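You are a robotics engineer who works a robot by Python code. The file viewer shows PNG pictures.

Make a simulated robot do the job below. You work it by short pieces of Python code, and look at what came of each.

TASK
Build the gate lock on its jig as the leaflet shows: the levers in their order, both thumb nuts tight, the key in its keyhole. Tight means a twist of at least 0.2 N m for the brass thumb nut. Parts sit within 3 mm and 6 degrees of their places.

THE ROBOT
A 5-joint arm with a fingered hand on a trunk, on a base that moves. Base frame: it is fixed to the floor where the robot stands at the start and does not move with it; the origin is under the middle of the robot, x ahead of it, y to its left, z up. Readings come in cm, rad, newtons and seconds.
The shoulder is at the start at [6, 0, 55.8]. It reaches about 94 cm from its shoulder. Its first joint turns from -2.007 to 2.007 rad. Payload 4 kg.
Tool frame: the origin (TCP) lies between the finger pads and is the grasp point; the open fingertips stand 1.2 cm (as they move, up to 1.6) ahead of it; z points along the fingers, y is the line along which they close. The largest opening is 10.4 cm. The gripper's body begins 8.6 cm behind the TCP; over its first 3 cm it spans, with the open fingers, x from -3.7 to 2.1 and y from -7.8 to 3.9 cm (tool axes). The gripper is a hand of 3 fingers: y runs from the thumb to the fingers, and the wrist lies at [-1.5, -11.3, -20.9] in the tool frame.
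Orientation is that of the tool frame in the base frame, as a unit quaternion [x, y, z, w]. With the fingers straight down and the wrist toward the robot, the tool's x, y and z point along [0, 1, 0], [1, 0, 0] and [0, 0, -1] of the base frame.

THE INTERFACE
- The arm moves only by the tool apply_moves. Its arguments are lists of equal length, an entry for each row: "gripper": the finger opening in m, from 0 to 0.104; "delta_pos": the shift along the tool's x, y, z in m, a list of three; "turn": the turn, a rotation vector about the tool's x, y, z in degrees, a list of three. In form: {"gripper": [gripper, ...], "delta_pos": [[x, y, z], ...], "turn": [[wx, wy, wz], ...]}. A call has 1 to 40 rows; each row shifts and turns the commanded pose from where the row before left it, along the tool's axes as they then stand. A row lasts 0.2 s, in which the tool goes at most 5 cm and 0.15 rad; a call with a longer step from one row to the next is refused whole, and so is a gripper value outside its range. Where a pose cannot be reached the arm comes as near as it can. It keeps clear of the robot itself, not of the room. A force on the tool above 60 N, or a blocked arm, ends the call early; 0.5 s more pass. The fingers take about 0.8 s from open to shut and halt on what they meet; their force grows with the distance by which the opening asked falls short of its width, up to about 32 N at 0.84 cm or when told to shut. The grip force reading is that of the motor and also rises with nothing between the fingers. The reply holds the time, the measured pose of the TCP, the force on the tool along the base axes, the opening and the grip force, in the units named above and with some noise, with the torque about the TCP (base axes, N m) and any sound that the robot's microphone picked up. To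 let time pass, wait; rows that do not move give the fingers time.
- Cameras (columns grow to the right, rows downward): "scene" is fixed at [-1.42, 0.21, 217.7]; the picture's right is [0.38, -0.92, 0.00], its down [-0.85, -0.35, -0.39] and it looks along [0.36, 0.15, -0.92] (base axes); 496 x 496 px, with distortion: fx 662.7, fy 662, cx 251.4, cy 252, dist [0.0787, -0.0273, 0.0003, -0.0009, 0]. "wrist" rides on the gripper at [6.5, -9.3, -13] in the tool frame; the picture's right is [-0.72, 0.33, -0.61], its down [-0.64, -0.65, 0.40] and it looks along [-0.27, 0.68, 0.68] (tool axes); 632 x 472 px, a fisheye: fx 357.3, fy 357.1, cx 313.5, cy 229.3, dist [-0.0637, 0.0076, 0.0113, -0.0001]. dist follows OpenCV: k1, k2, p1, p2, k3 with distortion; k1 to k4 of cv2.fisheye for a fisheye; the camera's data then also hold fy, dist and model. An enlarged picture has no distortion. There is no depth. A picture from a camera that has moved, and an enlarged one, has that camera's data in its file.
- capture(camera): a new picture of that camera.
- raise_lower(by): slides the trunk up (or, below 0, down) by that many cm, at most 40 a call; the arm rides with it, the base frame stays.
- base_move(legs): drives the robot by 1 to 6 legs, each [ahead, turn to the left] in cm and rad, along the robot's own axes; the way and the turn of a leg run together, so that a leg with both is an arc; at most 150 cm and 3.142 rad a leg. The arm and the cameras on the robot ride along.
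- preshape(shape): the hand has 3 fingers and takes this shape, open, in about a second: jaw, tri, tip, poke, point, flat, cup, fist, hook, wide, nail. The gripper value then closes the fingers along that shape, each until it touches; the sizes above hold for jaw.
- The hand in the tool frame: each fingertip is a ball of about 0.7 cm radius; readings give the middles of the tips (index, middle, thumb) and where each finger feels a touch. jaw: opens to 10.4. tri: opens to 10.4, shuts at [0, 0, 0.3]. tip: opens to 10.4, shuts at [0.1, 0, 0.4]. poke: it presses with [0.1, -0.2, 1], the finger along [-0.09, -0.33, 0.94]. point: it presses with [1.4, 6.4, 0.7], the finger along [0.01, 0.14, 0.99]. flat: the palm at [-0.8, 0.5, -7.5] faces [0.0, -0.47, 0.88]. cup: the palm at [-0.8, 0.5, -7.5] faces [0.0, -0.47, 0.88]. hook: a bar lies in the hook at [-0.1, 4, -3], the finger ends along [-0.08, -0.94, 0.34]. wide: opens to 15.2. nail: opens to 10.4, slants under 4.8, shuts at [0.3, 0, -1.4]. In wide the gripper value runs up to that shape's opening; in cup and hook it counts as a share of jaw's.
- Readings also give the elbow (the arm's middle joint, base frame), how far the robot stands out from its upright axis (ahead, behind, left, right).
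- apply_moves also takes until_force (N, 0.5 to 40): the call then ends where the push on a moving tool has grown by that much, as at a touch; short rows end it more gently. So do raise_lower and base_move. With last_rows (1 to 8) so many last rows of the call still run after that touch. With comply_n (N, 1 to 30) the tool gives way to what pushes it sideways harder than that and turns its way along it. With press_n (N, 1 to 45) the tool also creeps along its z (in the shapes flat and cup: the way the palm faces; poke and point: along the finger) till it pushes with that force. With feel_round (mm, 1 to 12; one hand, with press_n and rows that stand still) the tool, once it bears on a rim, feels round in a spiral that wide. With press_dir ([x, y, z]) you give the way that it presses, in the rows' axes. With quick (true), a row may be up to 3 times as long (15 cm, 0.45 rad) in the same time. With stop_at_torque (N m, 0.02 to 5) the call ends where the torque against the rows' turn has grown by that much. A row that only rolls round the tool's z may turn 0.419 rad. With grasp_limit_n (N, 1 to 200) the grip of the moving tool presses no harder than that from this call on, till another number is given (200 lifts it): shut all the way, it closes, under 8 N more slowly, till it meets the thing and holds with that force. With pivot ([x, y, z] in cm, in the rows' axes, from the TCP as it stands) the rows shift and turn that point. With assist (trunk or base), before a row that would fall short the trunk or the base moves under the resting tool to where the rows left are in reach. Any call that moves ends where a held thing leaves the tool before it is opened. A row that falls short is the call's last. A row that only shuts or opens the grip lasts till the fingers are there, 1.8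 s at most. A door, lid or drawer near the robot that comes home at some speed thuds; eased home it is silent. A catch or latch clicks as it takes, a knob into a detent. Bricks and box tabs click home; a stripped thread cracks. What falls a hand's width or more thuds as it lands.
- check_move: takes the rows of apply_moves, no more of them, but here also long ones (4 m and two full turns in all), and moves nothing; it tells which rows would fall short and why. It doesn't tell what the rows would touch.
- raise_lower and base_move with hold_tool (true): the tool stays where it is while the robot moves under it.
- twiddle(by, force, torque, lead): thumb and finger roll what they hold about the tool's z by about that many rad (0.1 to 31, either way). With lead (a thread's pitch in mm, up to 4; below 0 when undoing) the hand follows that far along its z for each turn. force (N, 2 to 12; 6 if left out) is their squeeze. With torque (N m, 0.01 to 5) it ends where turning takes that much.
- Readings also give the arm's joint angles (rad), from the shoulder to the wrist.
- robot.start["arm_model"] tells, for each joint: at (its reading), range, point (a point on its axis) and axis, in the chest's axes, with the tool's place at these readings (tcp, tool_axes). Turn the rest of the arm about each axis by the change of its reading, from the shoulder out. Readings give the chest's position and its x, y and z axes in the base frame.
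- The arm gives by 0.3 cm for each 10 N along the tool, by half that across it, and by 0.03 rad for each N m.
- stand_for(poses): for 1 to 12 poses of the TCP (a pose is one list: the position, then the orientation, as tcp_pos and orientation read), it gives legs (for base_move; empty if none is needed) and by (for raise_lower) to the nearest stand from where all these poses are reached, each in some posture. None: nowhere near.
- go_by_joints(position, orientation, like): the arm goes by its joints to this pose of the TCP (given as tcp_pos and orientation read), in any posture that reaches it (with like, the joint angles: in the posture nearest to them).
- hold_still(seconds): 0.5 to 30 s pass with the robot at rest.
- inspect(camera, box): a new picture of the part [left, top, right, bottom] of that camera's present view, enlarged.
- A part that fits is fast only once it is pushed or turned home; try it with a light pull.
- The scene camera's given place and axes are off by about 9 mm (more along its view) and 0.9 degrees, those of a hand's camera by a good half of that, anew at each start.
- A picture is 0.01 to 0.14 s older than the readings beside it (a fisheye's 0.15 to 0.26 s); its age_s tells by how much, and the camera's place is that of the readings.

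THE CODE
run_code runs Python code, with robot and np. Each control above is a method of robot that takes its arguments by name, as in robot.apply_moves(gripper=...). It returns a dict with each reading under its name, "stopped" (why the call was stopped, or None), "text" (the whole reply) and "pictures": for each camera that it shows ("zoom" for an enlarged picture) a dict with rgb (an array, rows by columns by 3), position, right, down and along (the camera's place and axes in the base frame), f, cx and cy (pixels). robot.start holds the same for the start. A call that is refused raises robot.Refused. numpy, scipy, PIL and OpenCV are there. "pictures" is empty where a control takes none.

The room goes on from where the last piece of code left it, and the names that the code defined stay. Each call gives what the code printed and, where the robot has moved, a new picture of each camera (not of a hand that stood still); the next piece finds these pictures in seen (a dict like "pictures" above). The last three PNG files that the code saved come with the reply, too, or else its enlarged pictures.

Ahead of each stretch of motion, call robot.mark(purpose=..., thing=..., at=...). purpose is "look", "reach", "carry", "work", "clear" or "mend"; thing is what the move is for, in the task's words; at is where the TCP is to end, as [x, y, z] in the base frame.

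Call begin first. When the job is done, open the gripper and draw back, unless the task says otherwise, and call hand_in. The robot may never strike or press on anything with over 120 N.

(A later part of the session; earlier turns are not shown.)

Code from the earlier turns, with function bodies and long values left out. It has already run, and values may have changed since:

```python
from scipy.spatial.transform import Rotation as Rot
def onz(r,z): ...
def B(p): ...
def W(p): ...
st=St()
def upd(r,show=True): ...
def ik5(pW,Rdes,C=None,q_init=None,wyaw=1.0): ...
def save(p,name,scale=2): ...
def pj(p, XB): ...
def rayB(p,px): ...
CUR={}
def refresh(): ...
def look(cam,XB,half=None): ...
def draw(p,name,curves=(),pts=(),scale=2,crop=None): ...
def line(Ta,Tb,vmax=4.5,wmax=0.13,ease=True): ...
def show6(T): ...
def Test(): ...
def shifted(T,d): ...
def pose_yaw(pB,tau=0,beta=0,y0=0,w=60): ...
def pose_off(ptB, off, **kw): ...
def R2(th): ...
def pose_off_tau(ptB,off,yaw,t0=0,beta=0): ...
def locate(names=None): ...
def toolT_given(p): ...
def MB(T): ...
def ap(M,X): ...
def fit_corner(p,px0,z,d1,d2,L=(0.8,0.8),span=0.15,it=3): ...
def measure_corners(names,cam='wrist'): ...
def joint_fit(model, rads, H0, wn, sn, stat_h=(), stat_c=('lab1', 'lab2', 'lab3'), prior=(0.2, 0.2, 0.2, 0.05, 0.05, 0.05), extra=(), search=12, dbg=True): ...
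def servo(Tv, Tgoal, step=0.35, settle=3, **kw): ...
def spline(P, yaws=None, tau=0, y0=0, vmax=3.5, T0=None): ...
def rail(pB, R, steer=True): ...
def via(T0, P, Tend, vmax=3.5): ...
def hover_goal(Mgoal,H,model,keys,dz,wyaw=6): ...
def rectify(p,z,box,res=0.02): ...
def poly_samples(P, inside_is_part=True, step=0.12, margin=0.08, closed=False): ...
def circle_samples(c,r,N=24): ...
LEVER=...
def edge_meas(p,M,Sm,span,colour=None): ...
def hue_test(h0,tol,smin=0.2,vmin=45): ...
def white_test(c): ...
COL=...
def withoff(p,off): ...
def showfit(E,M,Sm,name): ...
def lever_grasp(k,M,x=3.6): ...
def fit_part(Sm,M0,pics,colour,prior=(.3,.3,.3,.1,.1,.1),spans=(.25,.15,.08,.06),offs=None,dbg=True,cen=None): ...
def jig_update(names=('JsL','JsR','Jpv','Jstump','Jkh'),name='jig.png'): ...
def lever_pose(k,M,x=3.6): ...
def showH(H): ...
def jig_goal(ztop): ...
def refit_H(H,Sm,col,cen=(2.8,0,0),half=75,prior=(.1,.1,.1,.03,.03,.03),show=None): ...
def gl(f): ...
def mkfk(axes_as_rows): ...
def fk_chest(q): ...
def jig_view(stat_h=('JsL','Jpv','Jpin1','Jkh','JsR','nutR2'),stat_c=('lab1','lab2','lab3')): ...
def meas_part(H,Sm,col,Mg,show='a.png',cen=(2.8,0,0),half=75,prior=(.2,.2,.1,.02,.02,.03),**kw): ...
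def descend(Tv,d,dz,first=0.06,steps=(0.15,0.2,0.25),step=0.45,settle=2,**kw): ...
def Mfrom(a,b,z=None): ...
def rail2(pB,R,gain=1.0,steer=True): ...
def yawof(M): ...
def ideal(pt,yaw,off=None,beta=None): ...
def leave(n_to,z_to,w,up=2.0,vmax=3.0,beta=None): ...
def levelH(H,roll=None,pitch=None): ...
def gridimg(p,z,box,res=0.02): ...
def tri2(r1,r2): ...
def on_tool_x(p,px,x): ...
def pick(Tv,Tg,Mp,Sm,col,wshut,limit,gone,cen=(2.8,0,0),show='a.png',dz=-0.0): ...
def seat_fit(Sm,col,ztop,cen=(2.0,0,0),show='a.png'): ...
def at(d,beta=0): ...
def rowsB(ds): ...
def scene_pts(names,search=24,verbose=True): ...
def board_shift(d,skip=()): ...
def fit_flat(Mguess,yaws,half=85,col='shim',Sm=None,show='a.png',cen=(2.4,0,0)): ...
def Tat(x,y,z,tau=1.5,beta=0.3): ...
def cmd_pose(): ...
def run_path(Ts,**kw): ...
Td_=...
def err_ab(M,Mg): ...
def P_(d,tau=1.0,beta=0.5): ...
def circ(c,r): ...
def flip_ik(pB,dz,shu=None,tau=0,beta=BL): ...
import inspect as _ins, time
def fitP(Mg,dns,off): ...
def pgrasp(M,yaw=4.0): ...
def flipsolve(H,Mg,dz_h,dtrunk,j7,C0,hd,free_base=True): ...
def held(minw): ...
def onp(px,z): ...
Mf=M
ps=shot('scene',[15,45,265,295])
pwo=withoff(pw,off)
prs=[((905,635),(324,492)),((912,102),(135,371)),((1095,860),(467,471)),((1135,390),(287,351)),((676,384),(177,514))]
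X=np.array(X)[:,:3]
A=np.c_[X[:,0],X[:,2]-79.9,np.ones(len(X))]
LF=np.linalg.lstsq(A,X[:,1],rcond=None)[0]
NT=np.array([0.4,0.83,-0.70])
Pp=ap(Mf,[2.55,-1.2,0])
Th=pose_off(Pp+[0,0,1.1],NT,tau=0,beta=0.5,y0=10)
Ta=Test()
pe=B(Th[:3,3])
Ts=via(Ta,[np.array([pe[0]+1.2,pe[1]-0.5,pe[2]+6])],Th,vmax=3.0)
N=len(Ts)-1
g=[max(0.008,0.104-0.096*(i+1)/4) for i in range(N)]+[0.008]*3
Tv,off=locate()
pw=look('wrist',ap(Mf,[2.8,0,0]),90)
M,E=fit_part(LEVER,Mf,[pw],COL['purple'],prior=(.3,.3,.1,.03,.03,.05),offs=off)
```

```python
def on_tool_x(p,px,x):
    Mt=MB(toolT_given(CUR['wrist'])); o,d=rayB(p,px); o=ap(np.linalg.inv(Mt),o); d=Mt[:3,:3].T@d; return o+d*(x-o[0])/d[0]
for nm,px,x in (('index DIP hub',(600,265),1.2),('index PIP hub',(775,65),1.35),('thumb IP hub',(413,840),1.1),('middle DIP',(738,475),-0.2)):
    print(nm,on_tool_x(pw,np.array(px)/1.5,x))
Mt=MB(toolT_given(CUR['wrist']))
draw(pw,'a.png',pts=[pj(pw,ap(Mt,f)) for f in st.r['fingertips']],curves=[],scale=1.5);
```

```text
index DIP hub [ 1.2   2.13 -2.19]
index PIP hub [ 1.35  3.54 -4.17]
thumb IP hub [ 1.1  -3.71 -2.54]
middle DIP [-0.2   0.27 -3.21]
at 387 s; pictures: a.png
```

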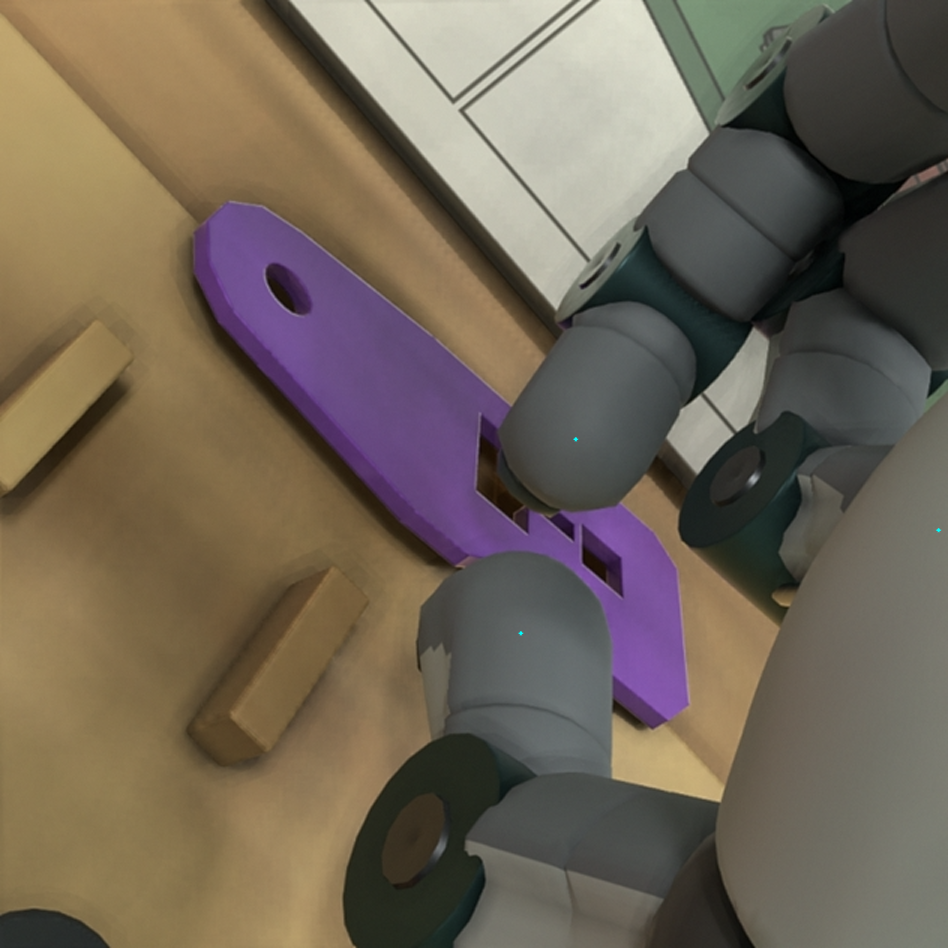

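```python
Tv=Test(); Tv[:3,3]=W([-16.98,68.98,81.72])
r=descend(Tv,[0,0],1.75,first=0.4,steps=(0.4,0.25,0.2),step=0.17,settle=0,until_force=2.5)
refresh(); pw=look('wrist',ap(Mf,[2.8,0,0]),90)
try: Tv,off=locate()
except Exception as e: print(e)
M0=np.eye(4); M0[:3,:3]=Rot.from_euler('z',11,degrees=True).as_matrix(); M0[:3,3]=[-20.2,70.15,81.08]
M,E=fit_part(LEVER,M0,[pw],COL['purple'],prior=(.3,.3,.1,.1,.03,.05),offs=off); showfit(E,M,LEVER,'a.png'); Mf2=M
```

```text
t 388.6 tcpB [-17.11  68.91  80.44] ytb [ 9.41 -0.03  0.36] F [ 0.72 -0.37  2.  ] w 0.84 gf 0.0 base [-11.08   5.78] -1.25 stop stopped in row 7: the force on the tool changed by as much as was asked; the commanded pose now lies on the row's line, as far along as the tool got
    fingertips: [[0.17, 1.09, -1.38], [-0.89, -0.39, -4.68], [0.36, -1.19, -1.57]] | touch: [[0.58, 1.43, -0.7], -, [0.89, -1.08, -1.34]] | joints allow a turn about the tool's z of: [0.0, 0.0] | stopped in row 7: the force on the tool changed by as much as was asked; the commanded pose now lies on the row's line, as far along as the tool got
  loc 1 res 0.02 vision [-17.06  68.86  80.37   9.33   0.05   0.3 ] est [-16.98  68.93  80.51   9.34  -0.07   0.24]
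  edges [76] of 162 inl 0.97 med 0.21 pos [-20.19  70.17  81.07] rot [-2.11 -0.42 11.41]
at 389 s; pictures: scene, wrist, a.png
```

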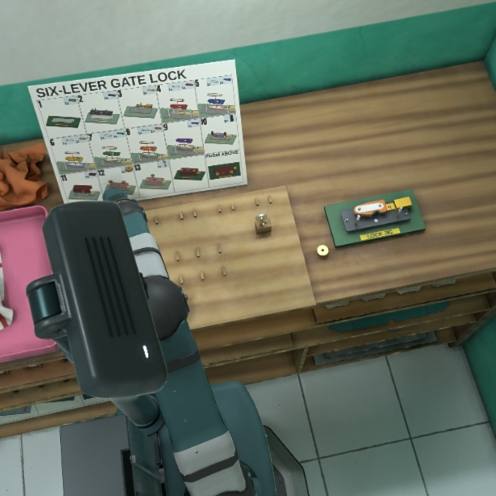

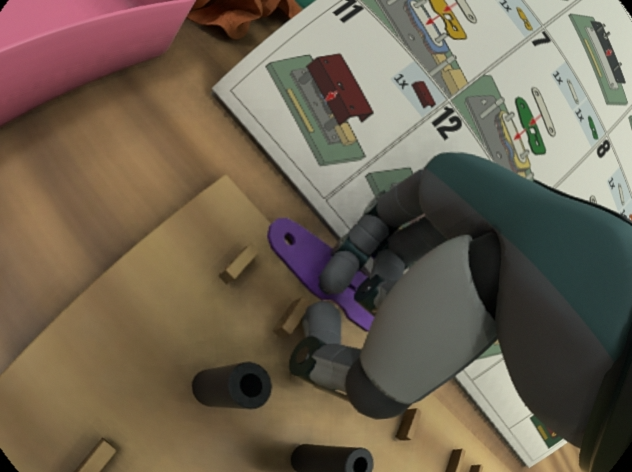

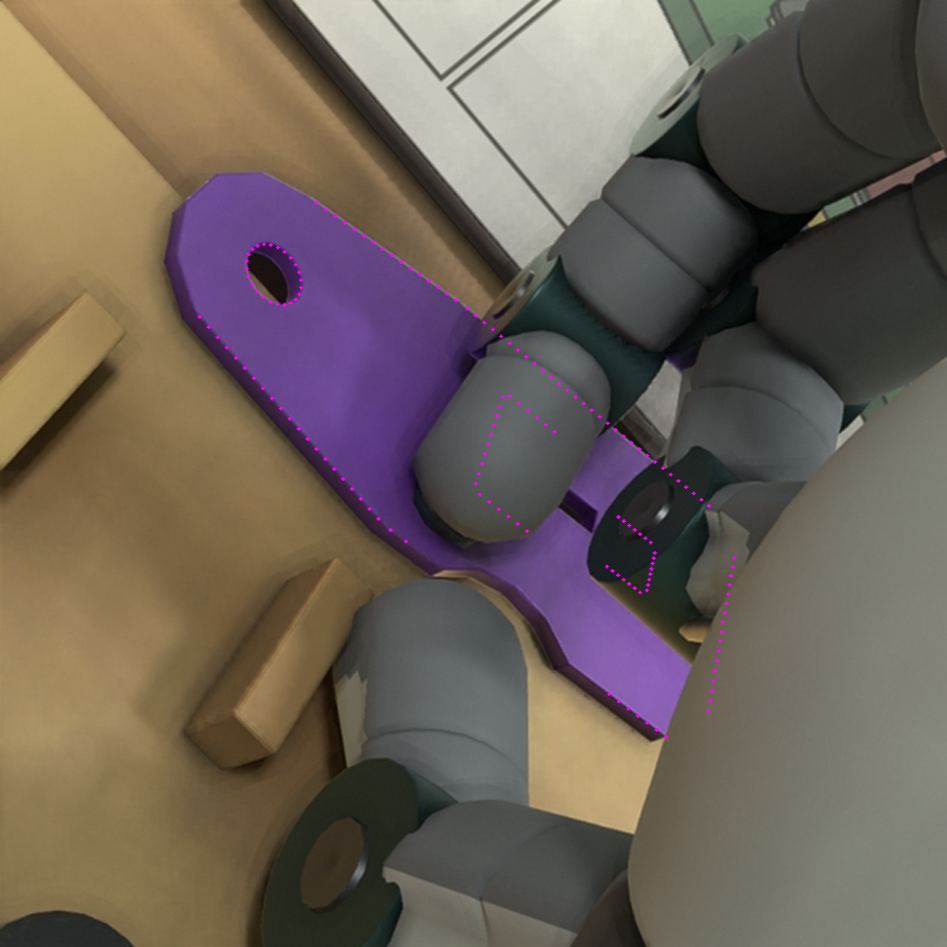

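```python
p0=B(Tv[:3,3])
robot.mark(purpose='mend',thing='purple lever',at=W(p0+[0.9,-1.25,0]).tolist())
D=np.cumsum([[0,0,0],[.2,0,0],[.2,-.15,0],[.2,-.2,0],[.15,-.25,0],[.1,-.25,0],[.05,-.2,0],[0,-.2,0]],axis=0)
Ts=[pose_yaw(p0+d,tau=0,beta=0.3,y0=9) for d in D]
r=run_path(Ts,check=False,press_n=2.5)
def fit_lv(Mg,dlist,off,prior=(.3,.3,.05,.03,.03,.08),half=90):
    pw=look('wrist',ap(Mg,[2.8,0,0]),half); best=None
    for d in dlist:
        M0=Mg.copy(); M0[:2,3]+=d
        M,E=fit_part(LEVER,M0,[pw],COL['purple'],prior=prior,offs=off,dbg=False) if len(edge_meas(withoff(pw,off),M0,LEVER,.25,COL['purple'])[0])>5 else (None,None)
        if M is not None and (best is None or st.fitq[0]>best[0]): best=(st.fitq[0],M,E)
    _,M,E=best; showfit(E,M,LEVER,'a.png'); print('  fit',best[0],M[:3,3],np.degrees(Rot.from_matrix(M[:3,:3]).as_euler('xyz'))); return M
try: Tv,off=locate()
except Exception as e: print(e); Tv=Test()
M0=Mf2.copy(); M0[:3,:3]=Rot.from_euler('z',11.4,degrees=True).as_matrix()
Mf3=fit_lv(M0,[k*np.array([.9,-1.25]) for k in (0,.25,.5,.75,1)],off)
```

```text
t 390.5 tcpB [-16.1   67.53  80.6 ] ytb [ 8.79 -0.09  0.21] F [-0.16  0.47  0.4 ] w 0.88 gf 0.1 base [-11.09   5.79] -1.25 stop None
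    fingertips: [[0.38, 1.24, -1.34], [-0.89, -0.39, -4.68], [0.36, -1.19, -1.57]] | touch: [[0.63, 1.42, -0.63], -, -] | joints allow a turn about the tool's z of: [0.0, 0.0]
  loc 2 res 0.11 vision [-16.22  67.57  80.48   8.87  -0.16   0.25] est [-16.08  67.57  80.58   8.82  -0.1    0.18]
  fit 95 [-19.99  69.9   81.04] [-0.1  -0.62 11.07]
at 390 s; pictures: scene, wrist, a.png
```

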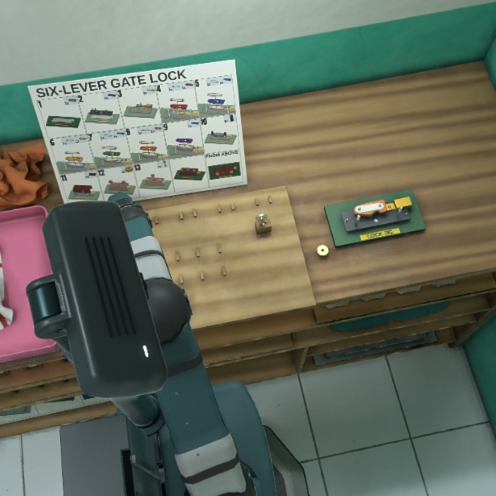

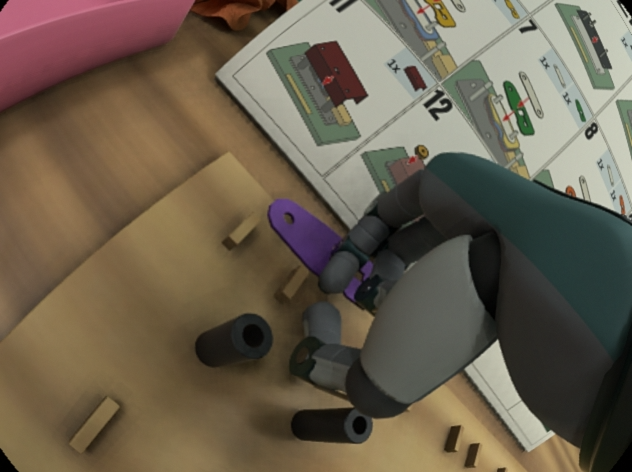

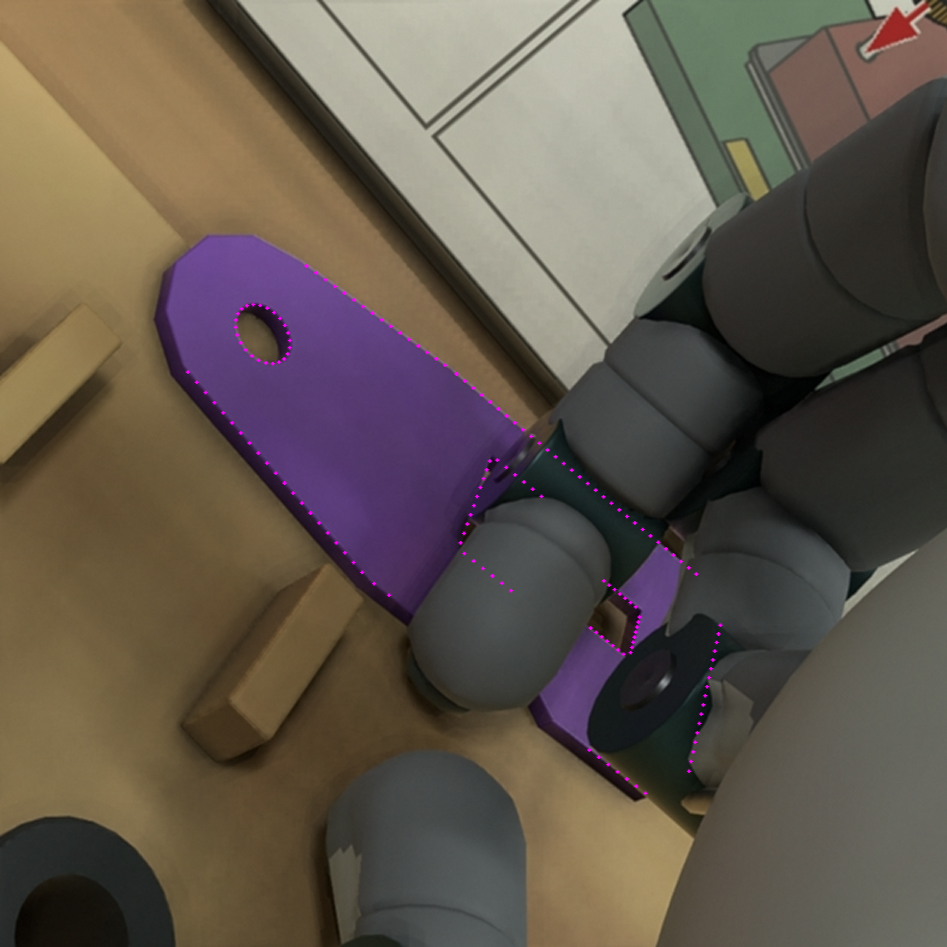

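```python
TN=np.array([0.25,-1.45,-0.80])  # lowest point of the thumb at 1.35 cm opening
Pp=ap(Mf3,[2.6,-0.95,0]); print(Pp)
Th=pose_off(np.r_[Pp[:2],82.1],TN,tau=0,beta=2.5,y0=10); print(show6(Th))
robot.mark(purpose='mend',thing='purple lever',at=shifted(Th,[0,0,-1.0])[:3,3].tolist())
q,Ta=ik5(Tv[:3,3],Tv[:3,:3]); Ta[:3,3]=Tv[:3,3]; p=B(Ta[:3,3]); pe=B(Th[:3,3])
Ts=via(Ta,[p+[0,0.1,0.8],np.r_[p[:2]+0.5*(pe[:2]-p[:2]),pe[2]+0.25]],Th,vmax=0.9); print(len(Ts))
r=run_path(Ts,grip=0.0135,settle=3,check=False)
try: Tv,off=locate()
except Exception as e: print(e); Tv=Test()
pw=look('wrist',ap(Mf3,[2.8,0,0]),90); best=None
for roll,pit,z in ((0,0,81.07),(-12,2,81.15),(-24,4.5,81.28)):
    M0=Mf3.copy(); M0[:3,:3]=Rot.from_euler('xyz',[roll,pit,11],degrees=True).as_matrix(); M0[2,3]=z
    M,E=fit_part(LEVER,M0,[pw],COL['purple'],prior=(.3,.3,.1,.1,.05,.05),offs=off)
    if best is None or st.fitq[0]>best[0]: best=(st.fitq[0],M,E)
_,M,E=best; showfit(E,M,LEVER,'a.png'); Mf4=M
print([ap(MB(Tv),f).round(2) for f in st.r['fingertips']])
```

```text
[-17.26  69.47  81.07]
[-17.24  70.9   81.24   9.24  -0.     2.5 ]
9
t 392.8 tcpB [-17.12  71.13  81.23] ytb [ 9.   -0.02  2.36] F [-0.08 -1.52  1.2 ] w 1.37 gf 0.1 base [-11.09   5.79] -1.25 stop None
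    mean force: [-0.99, -0.82, 0.85] | fingertips: [[0.26, 1.43, -1.32], [-0.89, -0.39, -4.68], [0.18, -1.47, -1.47]] | touch: [[0.04, 5.31, -3.4], -, -] | joints allow a turn about the tool's z of: [0.0, 0.0]
  loc 1 res 0.01 vision [-17.2   70.92  81.08   9.12  -0.01   2.42] est [-17.1   71.01  81.22   9.08  -0.     2.47]
  edges [118] of 162 inl 0.94 med 0.48 pos [-20.02  69.86  81.38] rot [-20.49   6.8   15.06]
  edges [102] of 162 inl 0.87 med 0.42 pos [-19.99  69.79  81.37] rot [-15.99   6.98  15.39]
  edges [119] of 162 inl 0.94 med 0.42 pos [-20.    69.92  81.29] rot [-20.31   6.63  14.96]
[array([-17.69,  72.35,  82.34]), array([-16.29,  70.88,  85.77]), array([-17.15,  69.51,  82.61])]
at 393 s; pictures: scene, wrist, a.png
```

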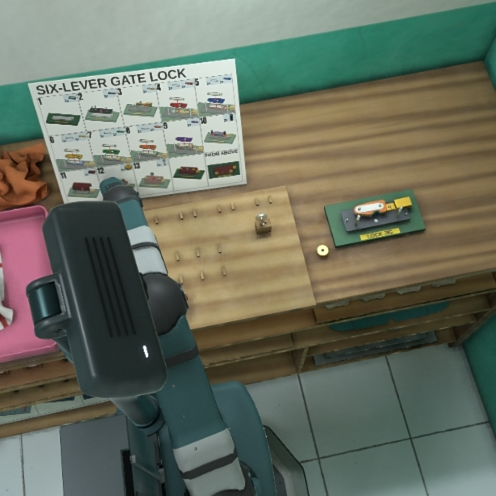

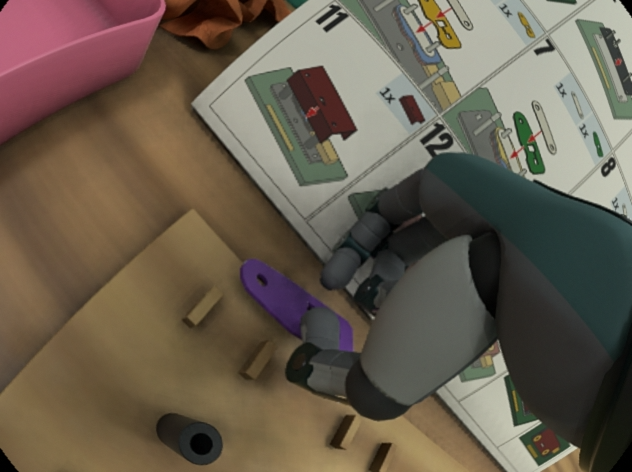

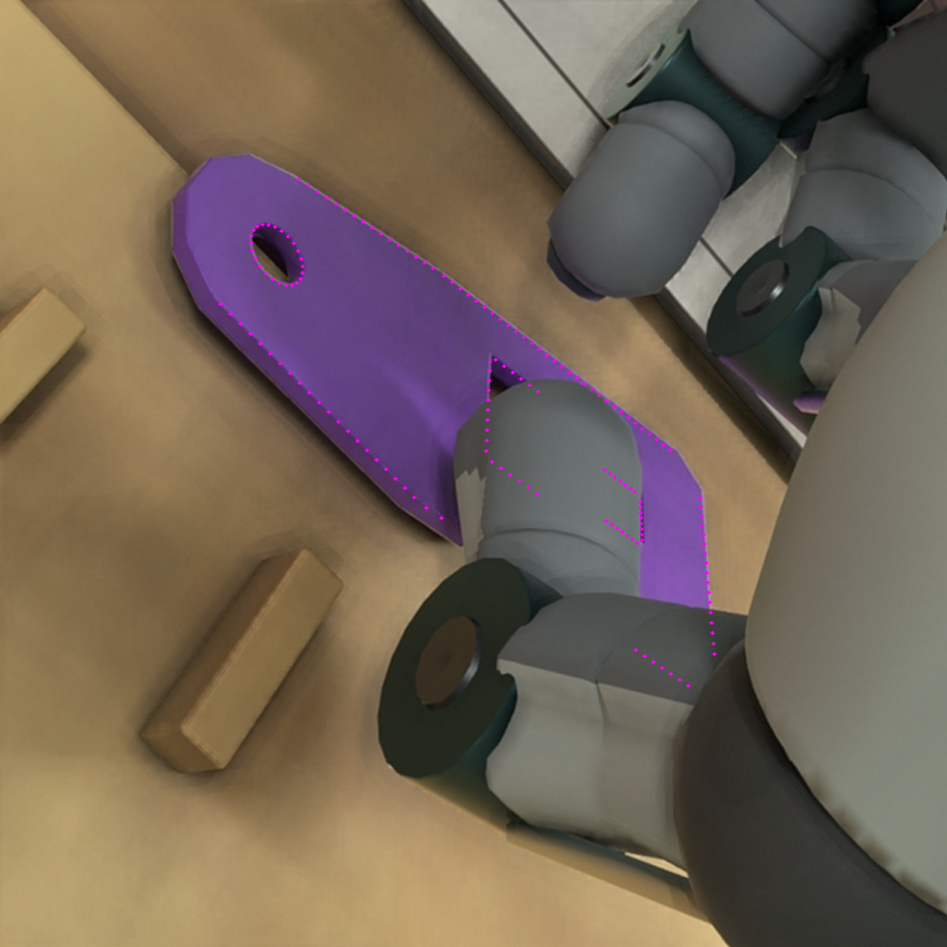

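```python
w_=LEVER[(LEVER[:,0]>2.5)&(LEVER[:,0]<4.2)&(np.abs(LEVER[:,1])<0.9)]; print(w_[:,:2].min(0),w_[:,:2].max(0)); print(w_[:,[0,1,3,4]].round(2)[::2])
pwo=withoff(pw,off)
for px in ((20,5),(185,170)): print(onz(rayB(pwo,np.array(px)/1.5),80.85))
```

```text
[ 2.8 -0.6] [3.52 0.7 ]
[[ 3.52  0.7  -0.   -1.  ]
 [ 3.26  0.7  -0.   -1.  ]
 [ 3.01  0.7  -0.   -1.  ]
 [ 2.8   0.62  1.    0.  ]
 [ 2.8   0.37  1.    0.  ]
 [ 2.8   0.11  1.    0.  ]
 [ 2.8  -0.14  1.    0.  ]
 [ 2.8  -0.39  1.    0.  ]
 [ 2.88 -0.6  -0.    1.  ]
 [ 3.14 -0.6  -0.    1.  ]
 [ 3.39 -0.6  -0.    1.  ]]
[-23.21  70.08  80.85]
[-21.09  70.12  80.85]
at 393 s; pictures: none, as the robot has not moved
```

```python
E0=ap(Mf4,[3.2,1.3,0]); print('far edge',E0)
IB=np.array([0.15,3.65,0.35])
Th=pose_off_tau(np.r_[E0[0]-0.15,E0[1]+0.75,82.5],IB,5.5,beta=8.0); print(show6(Th))
robot.mark(purpose='mend',thing='purple lever',at=shifted(Th,[0,0,-1.6])[:3,3].tolist())
q,Ta=ik5(Tv[:3,3],Tv[:3,:3]); Ta[:3,3]=Tv[:3,3]; p=B(Ta[:3,3]); pe=B(Th[:3,3])
Ts=via(Ta,[p+[0.1,-0.7,1.2],np.r_[pe[0],pe[1]+0.1,pe[2]+0.35]],Th,vmax=0.8); N=len(Ts)-1; print(N,[B(T[:3,3]).round(1) for T in Ts])
g=[0.0135 if B(T[:3,3])[2]<82.6 else 0.056 for T in Ts[1:]]+[0.056]*4
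r=run_path(Ts,grip=g,settle=4,check=False)
try: Tv,off=locate()
except Exception as e: print(e); Tv=Test()
pw=look('wrist',ap(Mf4,[2.8,0,0]),110)
M,E=fit_part(LEVER,Mf4,[pw],COL['purple'],prior=(.3,.3,.1,.1,.05,.05),offs=off); showfit(E,M,LEVER,'a.png'); Mf5=M
print([ap(MB(Tv),f).round(2) for f in st.r['fingertips']],ap(Mf5,[3.2,1.3,0]))
```

```text
far edge [-17.3   71.91  80.47]
[-16.93  69.13  83.35   5.77   1.96   8.  ]
7 [array([-17.2,  70.9,  81.1]), array([-17.2,  70.7,  81.4]), array([-17.1,  70.5,  81.9]), array([-17.1,  70.2,  82.4]), array([-17. ,  69.8,  83. ]), array([-16.9,  69.4,  83.6]), array([-16.9,  69.2,  83.7]), array([-16.9,  69.1,  83.3])]
t 395.1 tcpB [-17.02  69.12  83.38] ytb [5.5  2.01 7.9 ] F [-0.17 -0.25  0.1 ] w 5.53 gf 0.1 base [-11.09   5.79] -1.25 stop None
    mean force: [-0.24, 0.21, -0.04] | fingertips: [[0.03, 3.52, -0.86], [-0.89, -0.39, -4.68], [0.06, -3.56, -0.89]] | joints allow a turn about the tool's z of: [0.0, 0.0]
  loc 1 res 0.03 vision [-16.98  69.1   83.45   5.59   1.99   7.77] est [-16.92  69.14  83.51   5.64   2.03   7.87]
  edges [159] of 162 inl 1.0 med 0.26 pos [-19.98  70.04  81.22] rot [-19.74   6.46  15.15]
[array([-17.33,  72.69,  83.83]), array([-15.95,  69.44,  88.11]), array([-16.67,  65.71,  84.82])] [-17.28  72.04  80.43]
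at 395 s; pictures: scene, wrist, a.png
```

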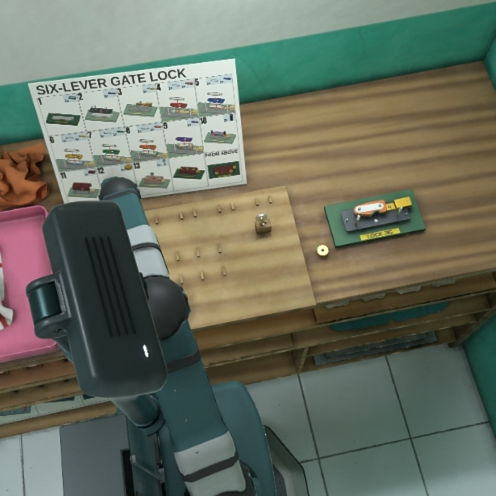

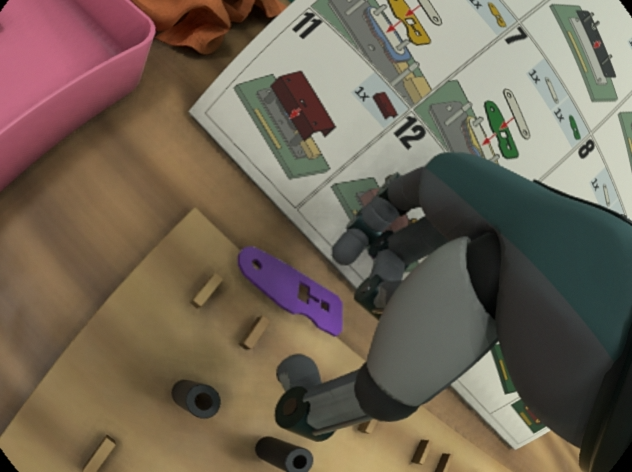

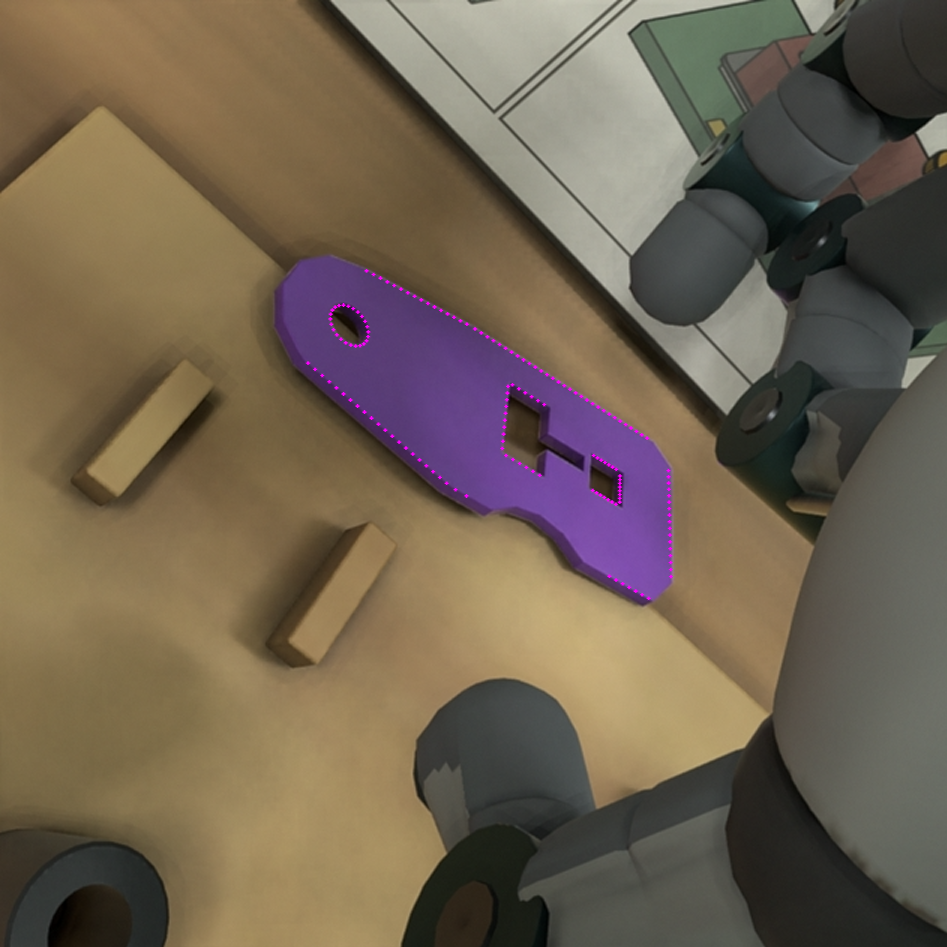

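```python
IB=np.array([0.12,4.42,0.35])
Th=pose_off_tau(np.r_[-17.4,72.9,82.3],IB,5.3,beta=7.8); print(show6(Th),ap(MB(Th),[0,-4.45,0.3]))
q,Ta=ik5(Tv[:3,3],Tv[:3,:3]); Ta[:3,3]=Tv[:3,3]
r=run_path(line(Ta,Th,0.3,0.03,ease=False),grip=0.073,settle=3,check=False)
try: Tv,off=locate()
except Exception as e: print(e); Tv=Test()
pw=look('wrist',ap(Mf5,[2.8,0,0]),130)
M,E=fit_part(LEVER,Mf5,[pw],COL['purple'],prior=(.3,.3,.1,.1,.05,.05),offs=off); showfit(E,M,LEVER,'a.png'); Mf5=M
print([ap(MB(Tv),f).round(2) for f in st.r['fingertips']],ap(Mf5,[3.2,1.3,0]))
```

```text
[-16.85  68.6   83.24   5.58   2.09   7.79] [-16.42  64.17  83.55]
t 396.2 tcpB [-16.64  68.65  83.18] ytb [5.5  2.01 7.9 ] F [ 0.31  0.63 -0.1 ] w 7.27 gf 0.0 base [-11.09   5.8 ] -1.25 stop None
    mean force: [0.2, -0.15, -0.04] | fingertips: [[0.02, 4.39, 0.36], [-0.89, -0.39, -4.68], [0.09, -4.38, 0.31]] | joints allow a turn about the tool's z of: [0.0, 0.0]
  loc 2 res 0.08 vision [-16.81  68.64  83.18   5.71   2.     7.85] est [-16.64  68.68  83.21   5.62   1.97   7.87]
  edges [161] of 162 inl 1.0 med 0.21 pos [-20.01  70.03  81.24] rot [-19.94   6.54  15.37]
[array([-17.28,  72.91,  82.23]), array([-15.79,  68.99,  87.84]), array([-16.48,  64.27,  83.48])] [-17.32  72.04  80.43]
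at 396 s; pictures: scene, wrist, a.png
```

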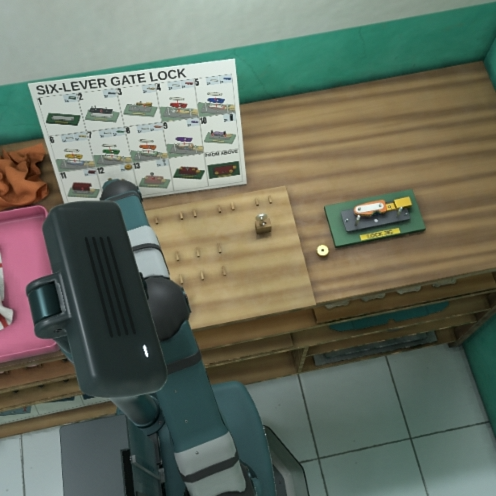

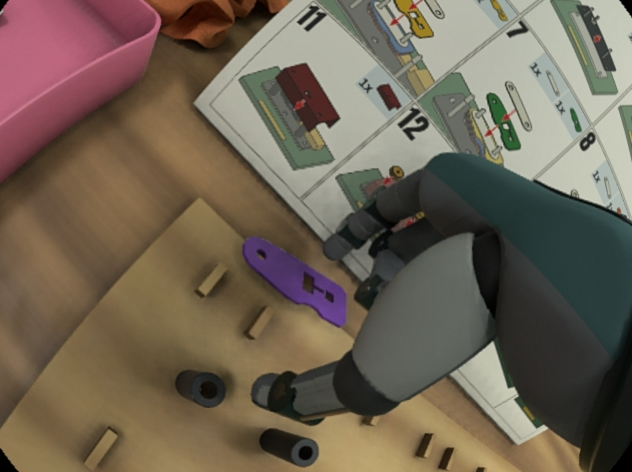

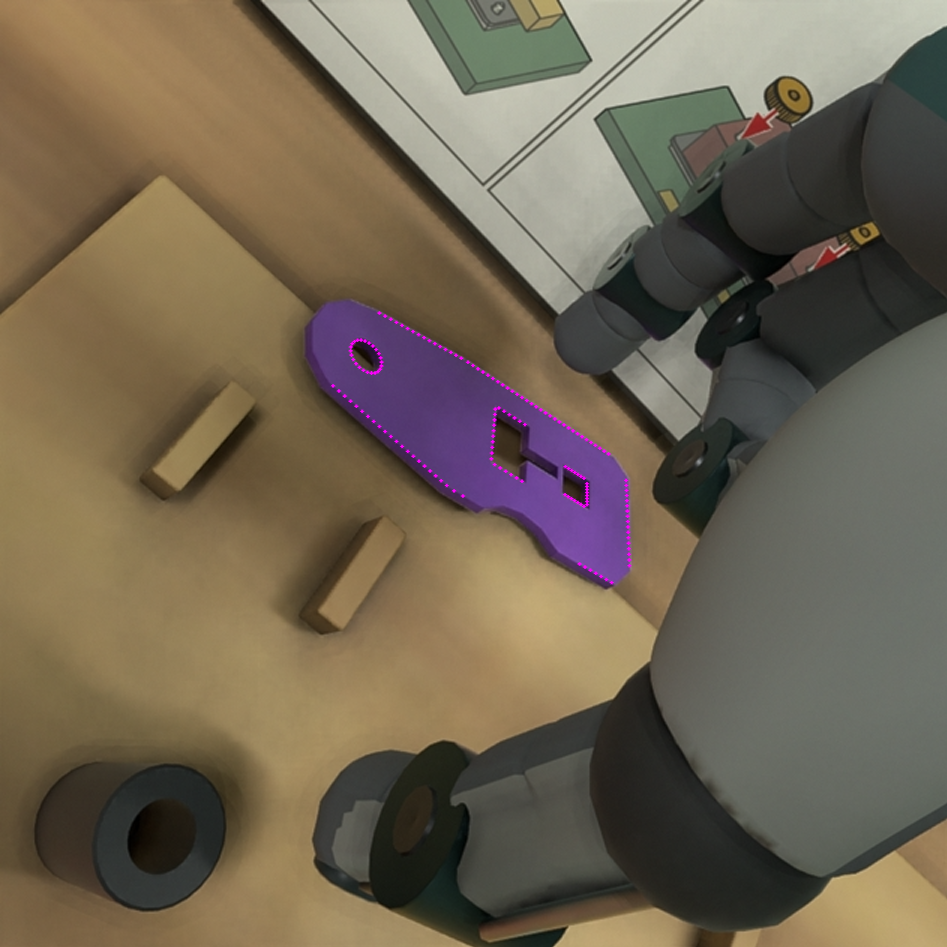

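```python
q,Ta=ik5(Tv[:3,3],Tv[:3,:3]); Ta[:3,3]=Tv[:3,3]
D=np.cumsum([[0,0,0],[0,0,-.4],[0,0,-.4],[0,0,-.35],[0,-.05,-.25],[0,-.25,0],[0,-.25,0],[0,-.25,0.03],[0,-.25,.1],[0,-.25,.12],[0,-.2,.1]],axis=0)
robot.mark(purpose='mend',thing='purple lever',at=shifted(Ta,D[-1])[:3,3].tolist())
r=run_path([shifted(Ta,d) for d in D],settle=2,check=False,until_force=3.0)
try: Tv,off=locate()
except Exception as e: print(e); Tv=Test()
pw=look('wrist',ap(Mf5,[2.8,-1,0]),110); best=None
for roll,pit,z,dn,yw in ((0,0,81.07,-1.2,12),(0,0,81.07,-.9,12),(-30,7,81.6,-1,12),(-15,4,81.3,-1,12),(0,0,81.07,-.9,6)):
    M0=Mf5.copy(); M0[:3,:3]=Rot.from_euler('xyz',[roll,pit,yw],degrees=True).as_matrix(); M0[2,3]=z; M0[1,3]+=dn
    try: M,E=fit_part(LEVER,M0,[pw],COL['purple'],prior=(.4,.4,.1,.1,.05,.1),offs=off,spans=(.35,.25,.15,.08,.06))
    except Exception: continue
    if best is None or st.fitq[0]>best[0]: best=(st.fitq[0],M,E)
_,M,E=best; showfit(E,M,LEVER,'a.png'); Mf6=M
print([ap(MB(Tv),f).round(2) for f in st.r['fingertips']],ap(Mf6,[3.2,1.3,0]))
```

```text
t 399.4 tcpB [-16.79  67.06  82.21] ytb [5.66 2.13 7.94] F [-0.02  0.5   0.6 ] w 7.22 gf 0.1 base [-11.09   5.79] -1.25 stop None
    mean force: [0.18, 0.06, -0.12] | fingertips: [[0.02, 4.39, 0.36], [-0.89, -0.39, -4.68], [0.01, -4.37, 0.23]] | touch: [[0.01, 4.14, 1.02], -, -] | joints allow a turn about the tool's z of: [0.0, 0.0]
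  loc 2 res 0.08 vision [-16.93  67.1   82.23   5.82   2.12   7.83] est [-16.78  67.03  82.19   5.67   2.11   7.93]
  edges [33] of 162 inl 0.91 med 0.85 pos [-19.82  69.08  81.07] rot [-1.87 -0.31 10.54]
  edges [26] of 162 inl 0.92 med 0.68 pos [-20.02  69.35  81.13] rot [-7.01  1.08  8.74]
  edges [39] of 162 inl 0.97 med 0.4 pos [-20.    69.11  81.61] rot [-29.51   6.04   7.93]
  edges [37] of 162 inl 0.92 med 0.63 pos [-19.82  69.19  81.32] rot [-3.96  4.93 10.62]
  edges [35] of 162 inl 0.86 med 0.65 pos [-19.89  69.26  81.23] rot [-14.28   3.13   2.24]
[array([-17.4 ,  71.37,  81.28]), array([-15.89,  67.45,  86.89]), array([-16.5 ,  62.76,  82.6 ])] [-17.07  70.66  80.64]
at 399 s; pictures: scene, wrist, a.png
```

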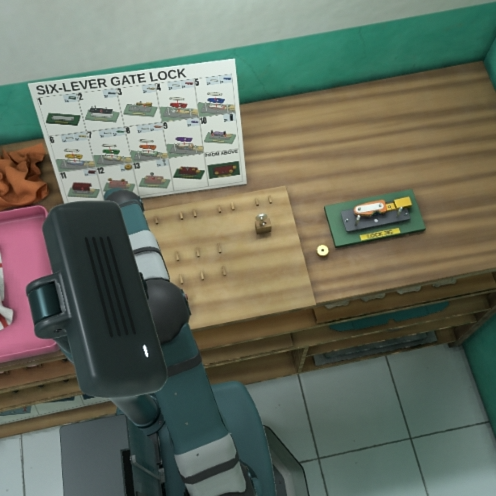

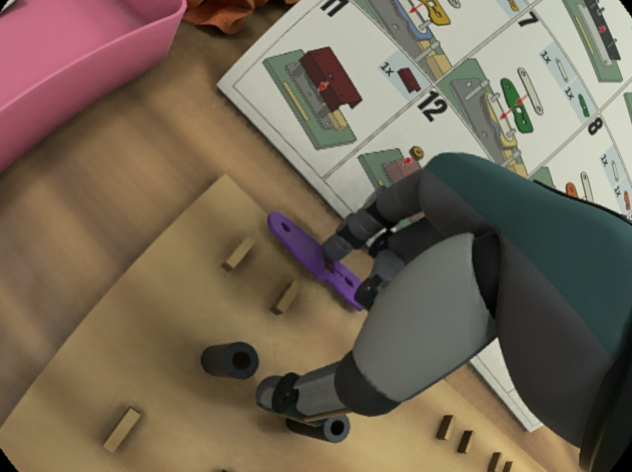

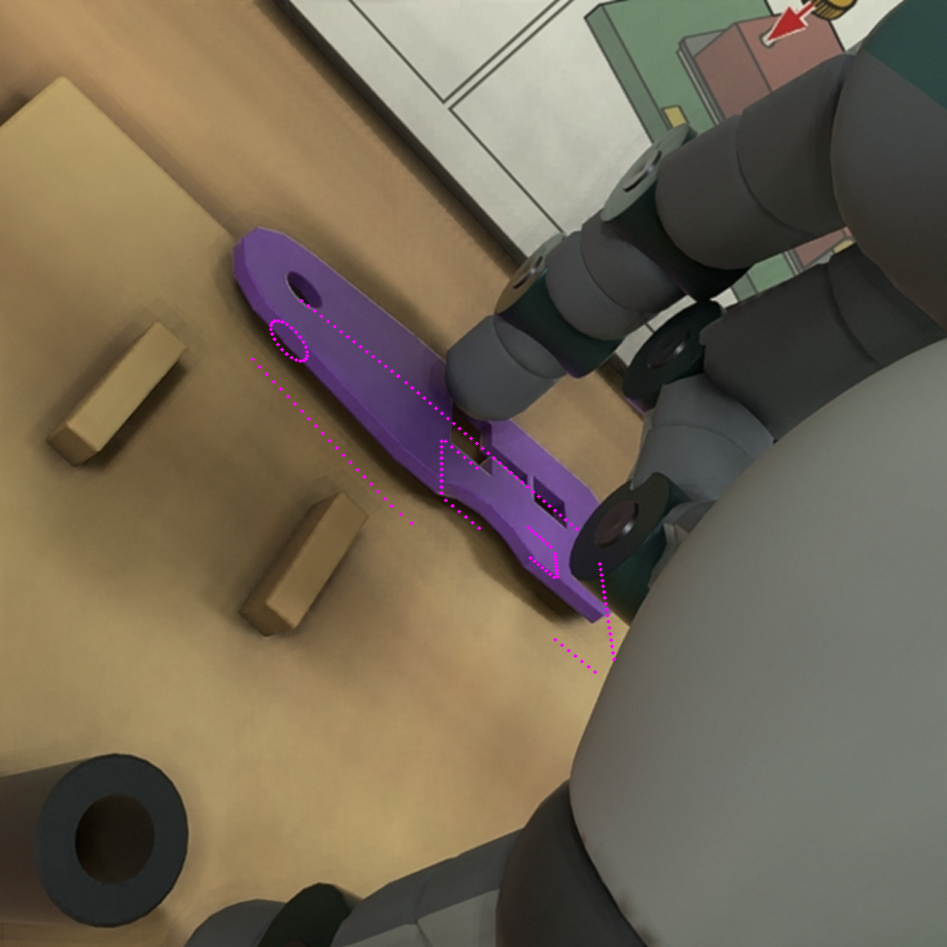

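```python
pwo=withoff(pw,off); best=None
for z in (81.2,81.35,81.5):
    a=onz(rayB(pwo,np.array([305,290])/1.5),z)
    for roll in (-28,-36):
        for pit,yw in ((5,9),(3,5)):
            M0=np.eye(4); M0[:3,:3]=Rot.from_euler('xyz',[roll,pit,yw],degrees=True).as_matrix(); M0[:3,3]=a
            try: M,E=fit_part(LEVER,M0,[pw],COL['purple'],prior=(.4,.4,.2,.1,.05,.1),offs=off,spans=(.35,.25,.15,.08,.06),dbg=False)
            except Exception: continue
            if best is None or st.fitq[0]>best[0]: best=(st.fitq[0],M,E)
_,M,E=best; showfit(E,M,LEVER,'a.png'); Mf6=M; print(best[0],M[:3,3],np.degrees(Rot.from_matrix(M[:3,:3]).as_euler('xyz')))
for x in ([2.82,-.08,-.11],[3.2,1.3,0],[6,1.3,-.22],[2.6,-1.6,0],[6,-1.6,0],[-1,0,0]): print(x,ap(Mf6,x))
```

```text
112 [-20.18  70.18  81.12] [-31.15   2.19   5.  ]
[2.82, -0.08, -0.11] [-17.36  70.3   80.96]
[3.2, 1.3, 0] [-17.12  71.56  80.33]
[6, 1.3, -0.22] [-14.33  71.69  80.03]
[2.6, -1.6, 0] [-17.44  69.04  81.85]
[6, -1.6, 0] [-14.06  69.34  81.72]
[-1, 0, 0] [-21.18  70.09  81.16]
at 399 s; pictures: a.png
```

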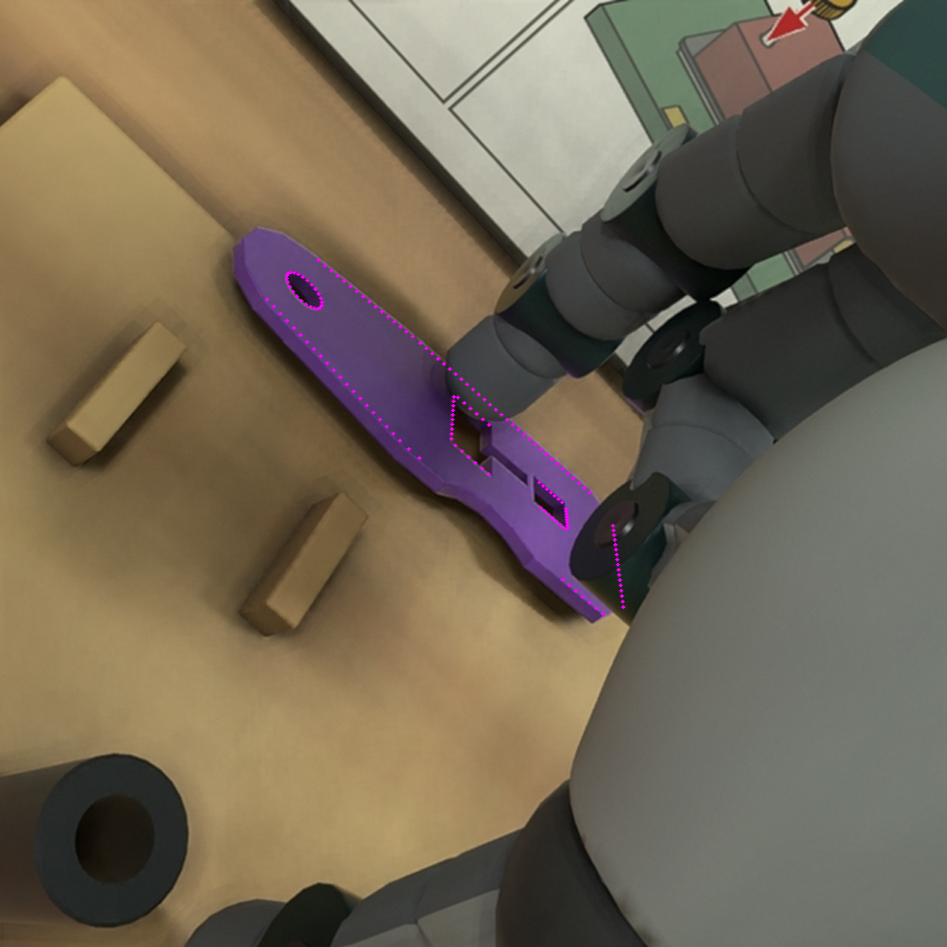

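```python
q,Ta=ik5(Tv[:3,3],Tv[:3,:3]); Ta[:3,3]=Tv[:3,3]
c0=ap(MB(Tv),st.r['fingertips'][0]); print(c0)
pts=[(71.2,81.24),(71.02,81.23),(70.86,81.24)]+[(70.19+0.78*np.sin(a),80.85+0.78*np.cos(a)) for a in np.radians([47,34,20])]+[(70.22,81.68),(69.98,81.72)]
D=[[0,0,0]]+[[0,a-c0[1],b-c0[2]] for a,b in pts]; print(np.round(D,2))
robot.mark(purpose='mend',thing='purple lever',at=shifted(Ta,D[-1])[:3,3].tolist())
r=run_path([shifted(Ta,d) for d in D],settle=2,check=False,until_force=4.0)
try: Tv,off=locate()
except Exception as e: print(e); Tv=Test()
pw=look('wrist',ap(Mf6,[2.8,-.5,0]),110); save(pw,'z.png',1)
print([ap(MB(Tv),f).round(2) for f in st.r['fingertips']])
```

```text
[-17.4   71.37  81.28]
[[ 0.    0.    0.  ]
 [ 0.   -0.17 -0.04]
 [ 0.   -0.35 -0.05]
 [ 0.   -0.51 -0.04]
 [ 0.   -0.61  0.1 ]
 [ 0.   -0.75  0.22]
 [ 0.   -0.92  0.3 ]
 [ 0.   -1.15  0.4 ]
 [ 0.   -1.39  0.44]]
t 401.7 tcpB [-16.75  65.74  82.84] ytb [5.65 2.16 7.33] F [-0.03  1.72  3.6 ] w 7.4 gf 0.0 base [-11.09   5.77] -1.25 stop None
    mean force: [1.4, 1.36, 3.31] | fingertips: [[0.02, 4.39, 0.36], [-0.89, -0.39, -4.68], [0.01, -4.37, 0.23]] | touch: [[0.23, 4.66, 1.07], -, -] | joints allow a turn about the tool's z of: [0.0, 0.0]
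  loc 1 res 0.02 vision [-16.86  65.76  82.73   5.8    2.25   7.35] est [-16.71  65.75  82.88   5.7    2.2    7.35]
[array([-17.33,  70.04,  81.81]), array([-15.81,  66.07,  87.38]), array([-16.44,  61.41,  83.06])]
at 402 s; pictures: scene, wrist, z.png
```

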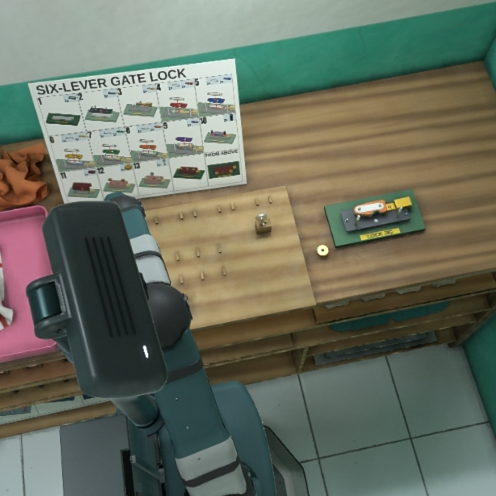

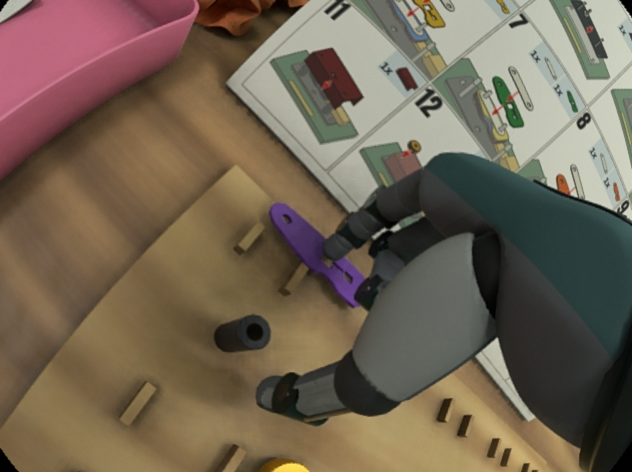

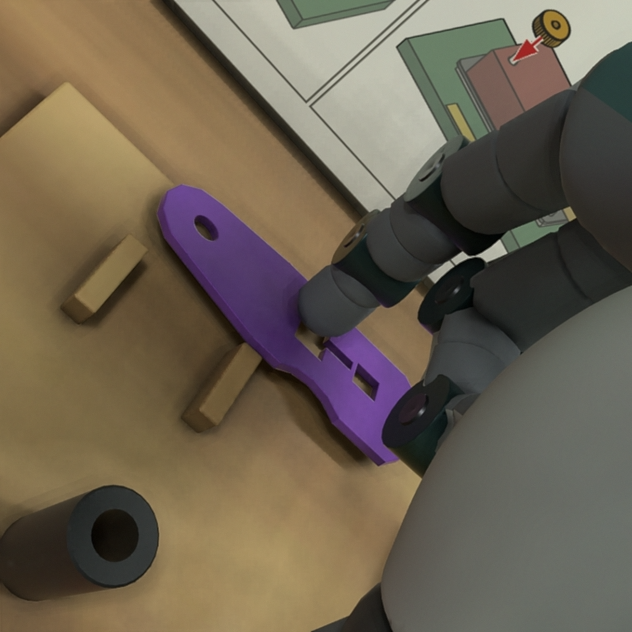

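```python
def fit_from_pivot(px,zs,rolls,pys,pw,off,prior=(.4,.4,.2,.1,.05,.1)):
    pwo=withoff(pw,off); best=None
    for z in zs:
        a=onz(rayB(pwo,np.array(px,float)),z)
        for roll in rolls:
            for pit,yw in pys:
                M0=np.eye(4); M0[:3,:3]=Rot.from_euler('xyz',[roll,pit,yw],degrees=True).as_matrix(); M0[:3,3]=a
                try: M,E=fit_part(LEVER,M0,[pw],COL['purple'],prior=prior,offs=off,spans=(.35,.25,.15,.08,.06),dbg=False)
                except Exception: continue
                if best is None or st.fitq[0]>best[0]: best=(st.fitq[0],M,E)
    _,M,E=best; showfit(E,M,LEVER,'a.png'); print(best[0],M[:3,3],np.degrees(Rot.from_matrix(M[:3,:3]).as_euler('xyz')))
    for x in ([2.82,-.08,-.11],[3.2,1.3,0],[6,1.3,-.22],[2.6,-1.6,0],[6,-1.6,0],[-1,0,0]): print('  ',x,ap(M,x))
    return M
Mf7=fit_from_pivot((206,228),(81.07,81.25),(0,-15),((0,0),(0,-5),(0,4)),pw,off)
```

```text
120 [-20.25  69.67  81.17] [-19.2   -0.81  -0.48]
   [2.82, -0.08, -0.11] [-17.43  69.54  81.13]
   [3.2, 1.3, 0] [-17.03  70.87  80.79]
   [6, 1.3, -0.22] [-14.23  70.78  80.62]
   [2.6, -1.6, 0] [-17.67  68.14  81.73]
   [6, -1.6, 0] [-14.27  68.11  81.78]
   [-1, 0, 0] [-21.25  69.68  81.16]
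at 402 s; pictures: a.png
```

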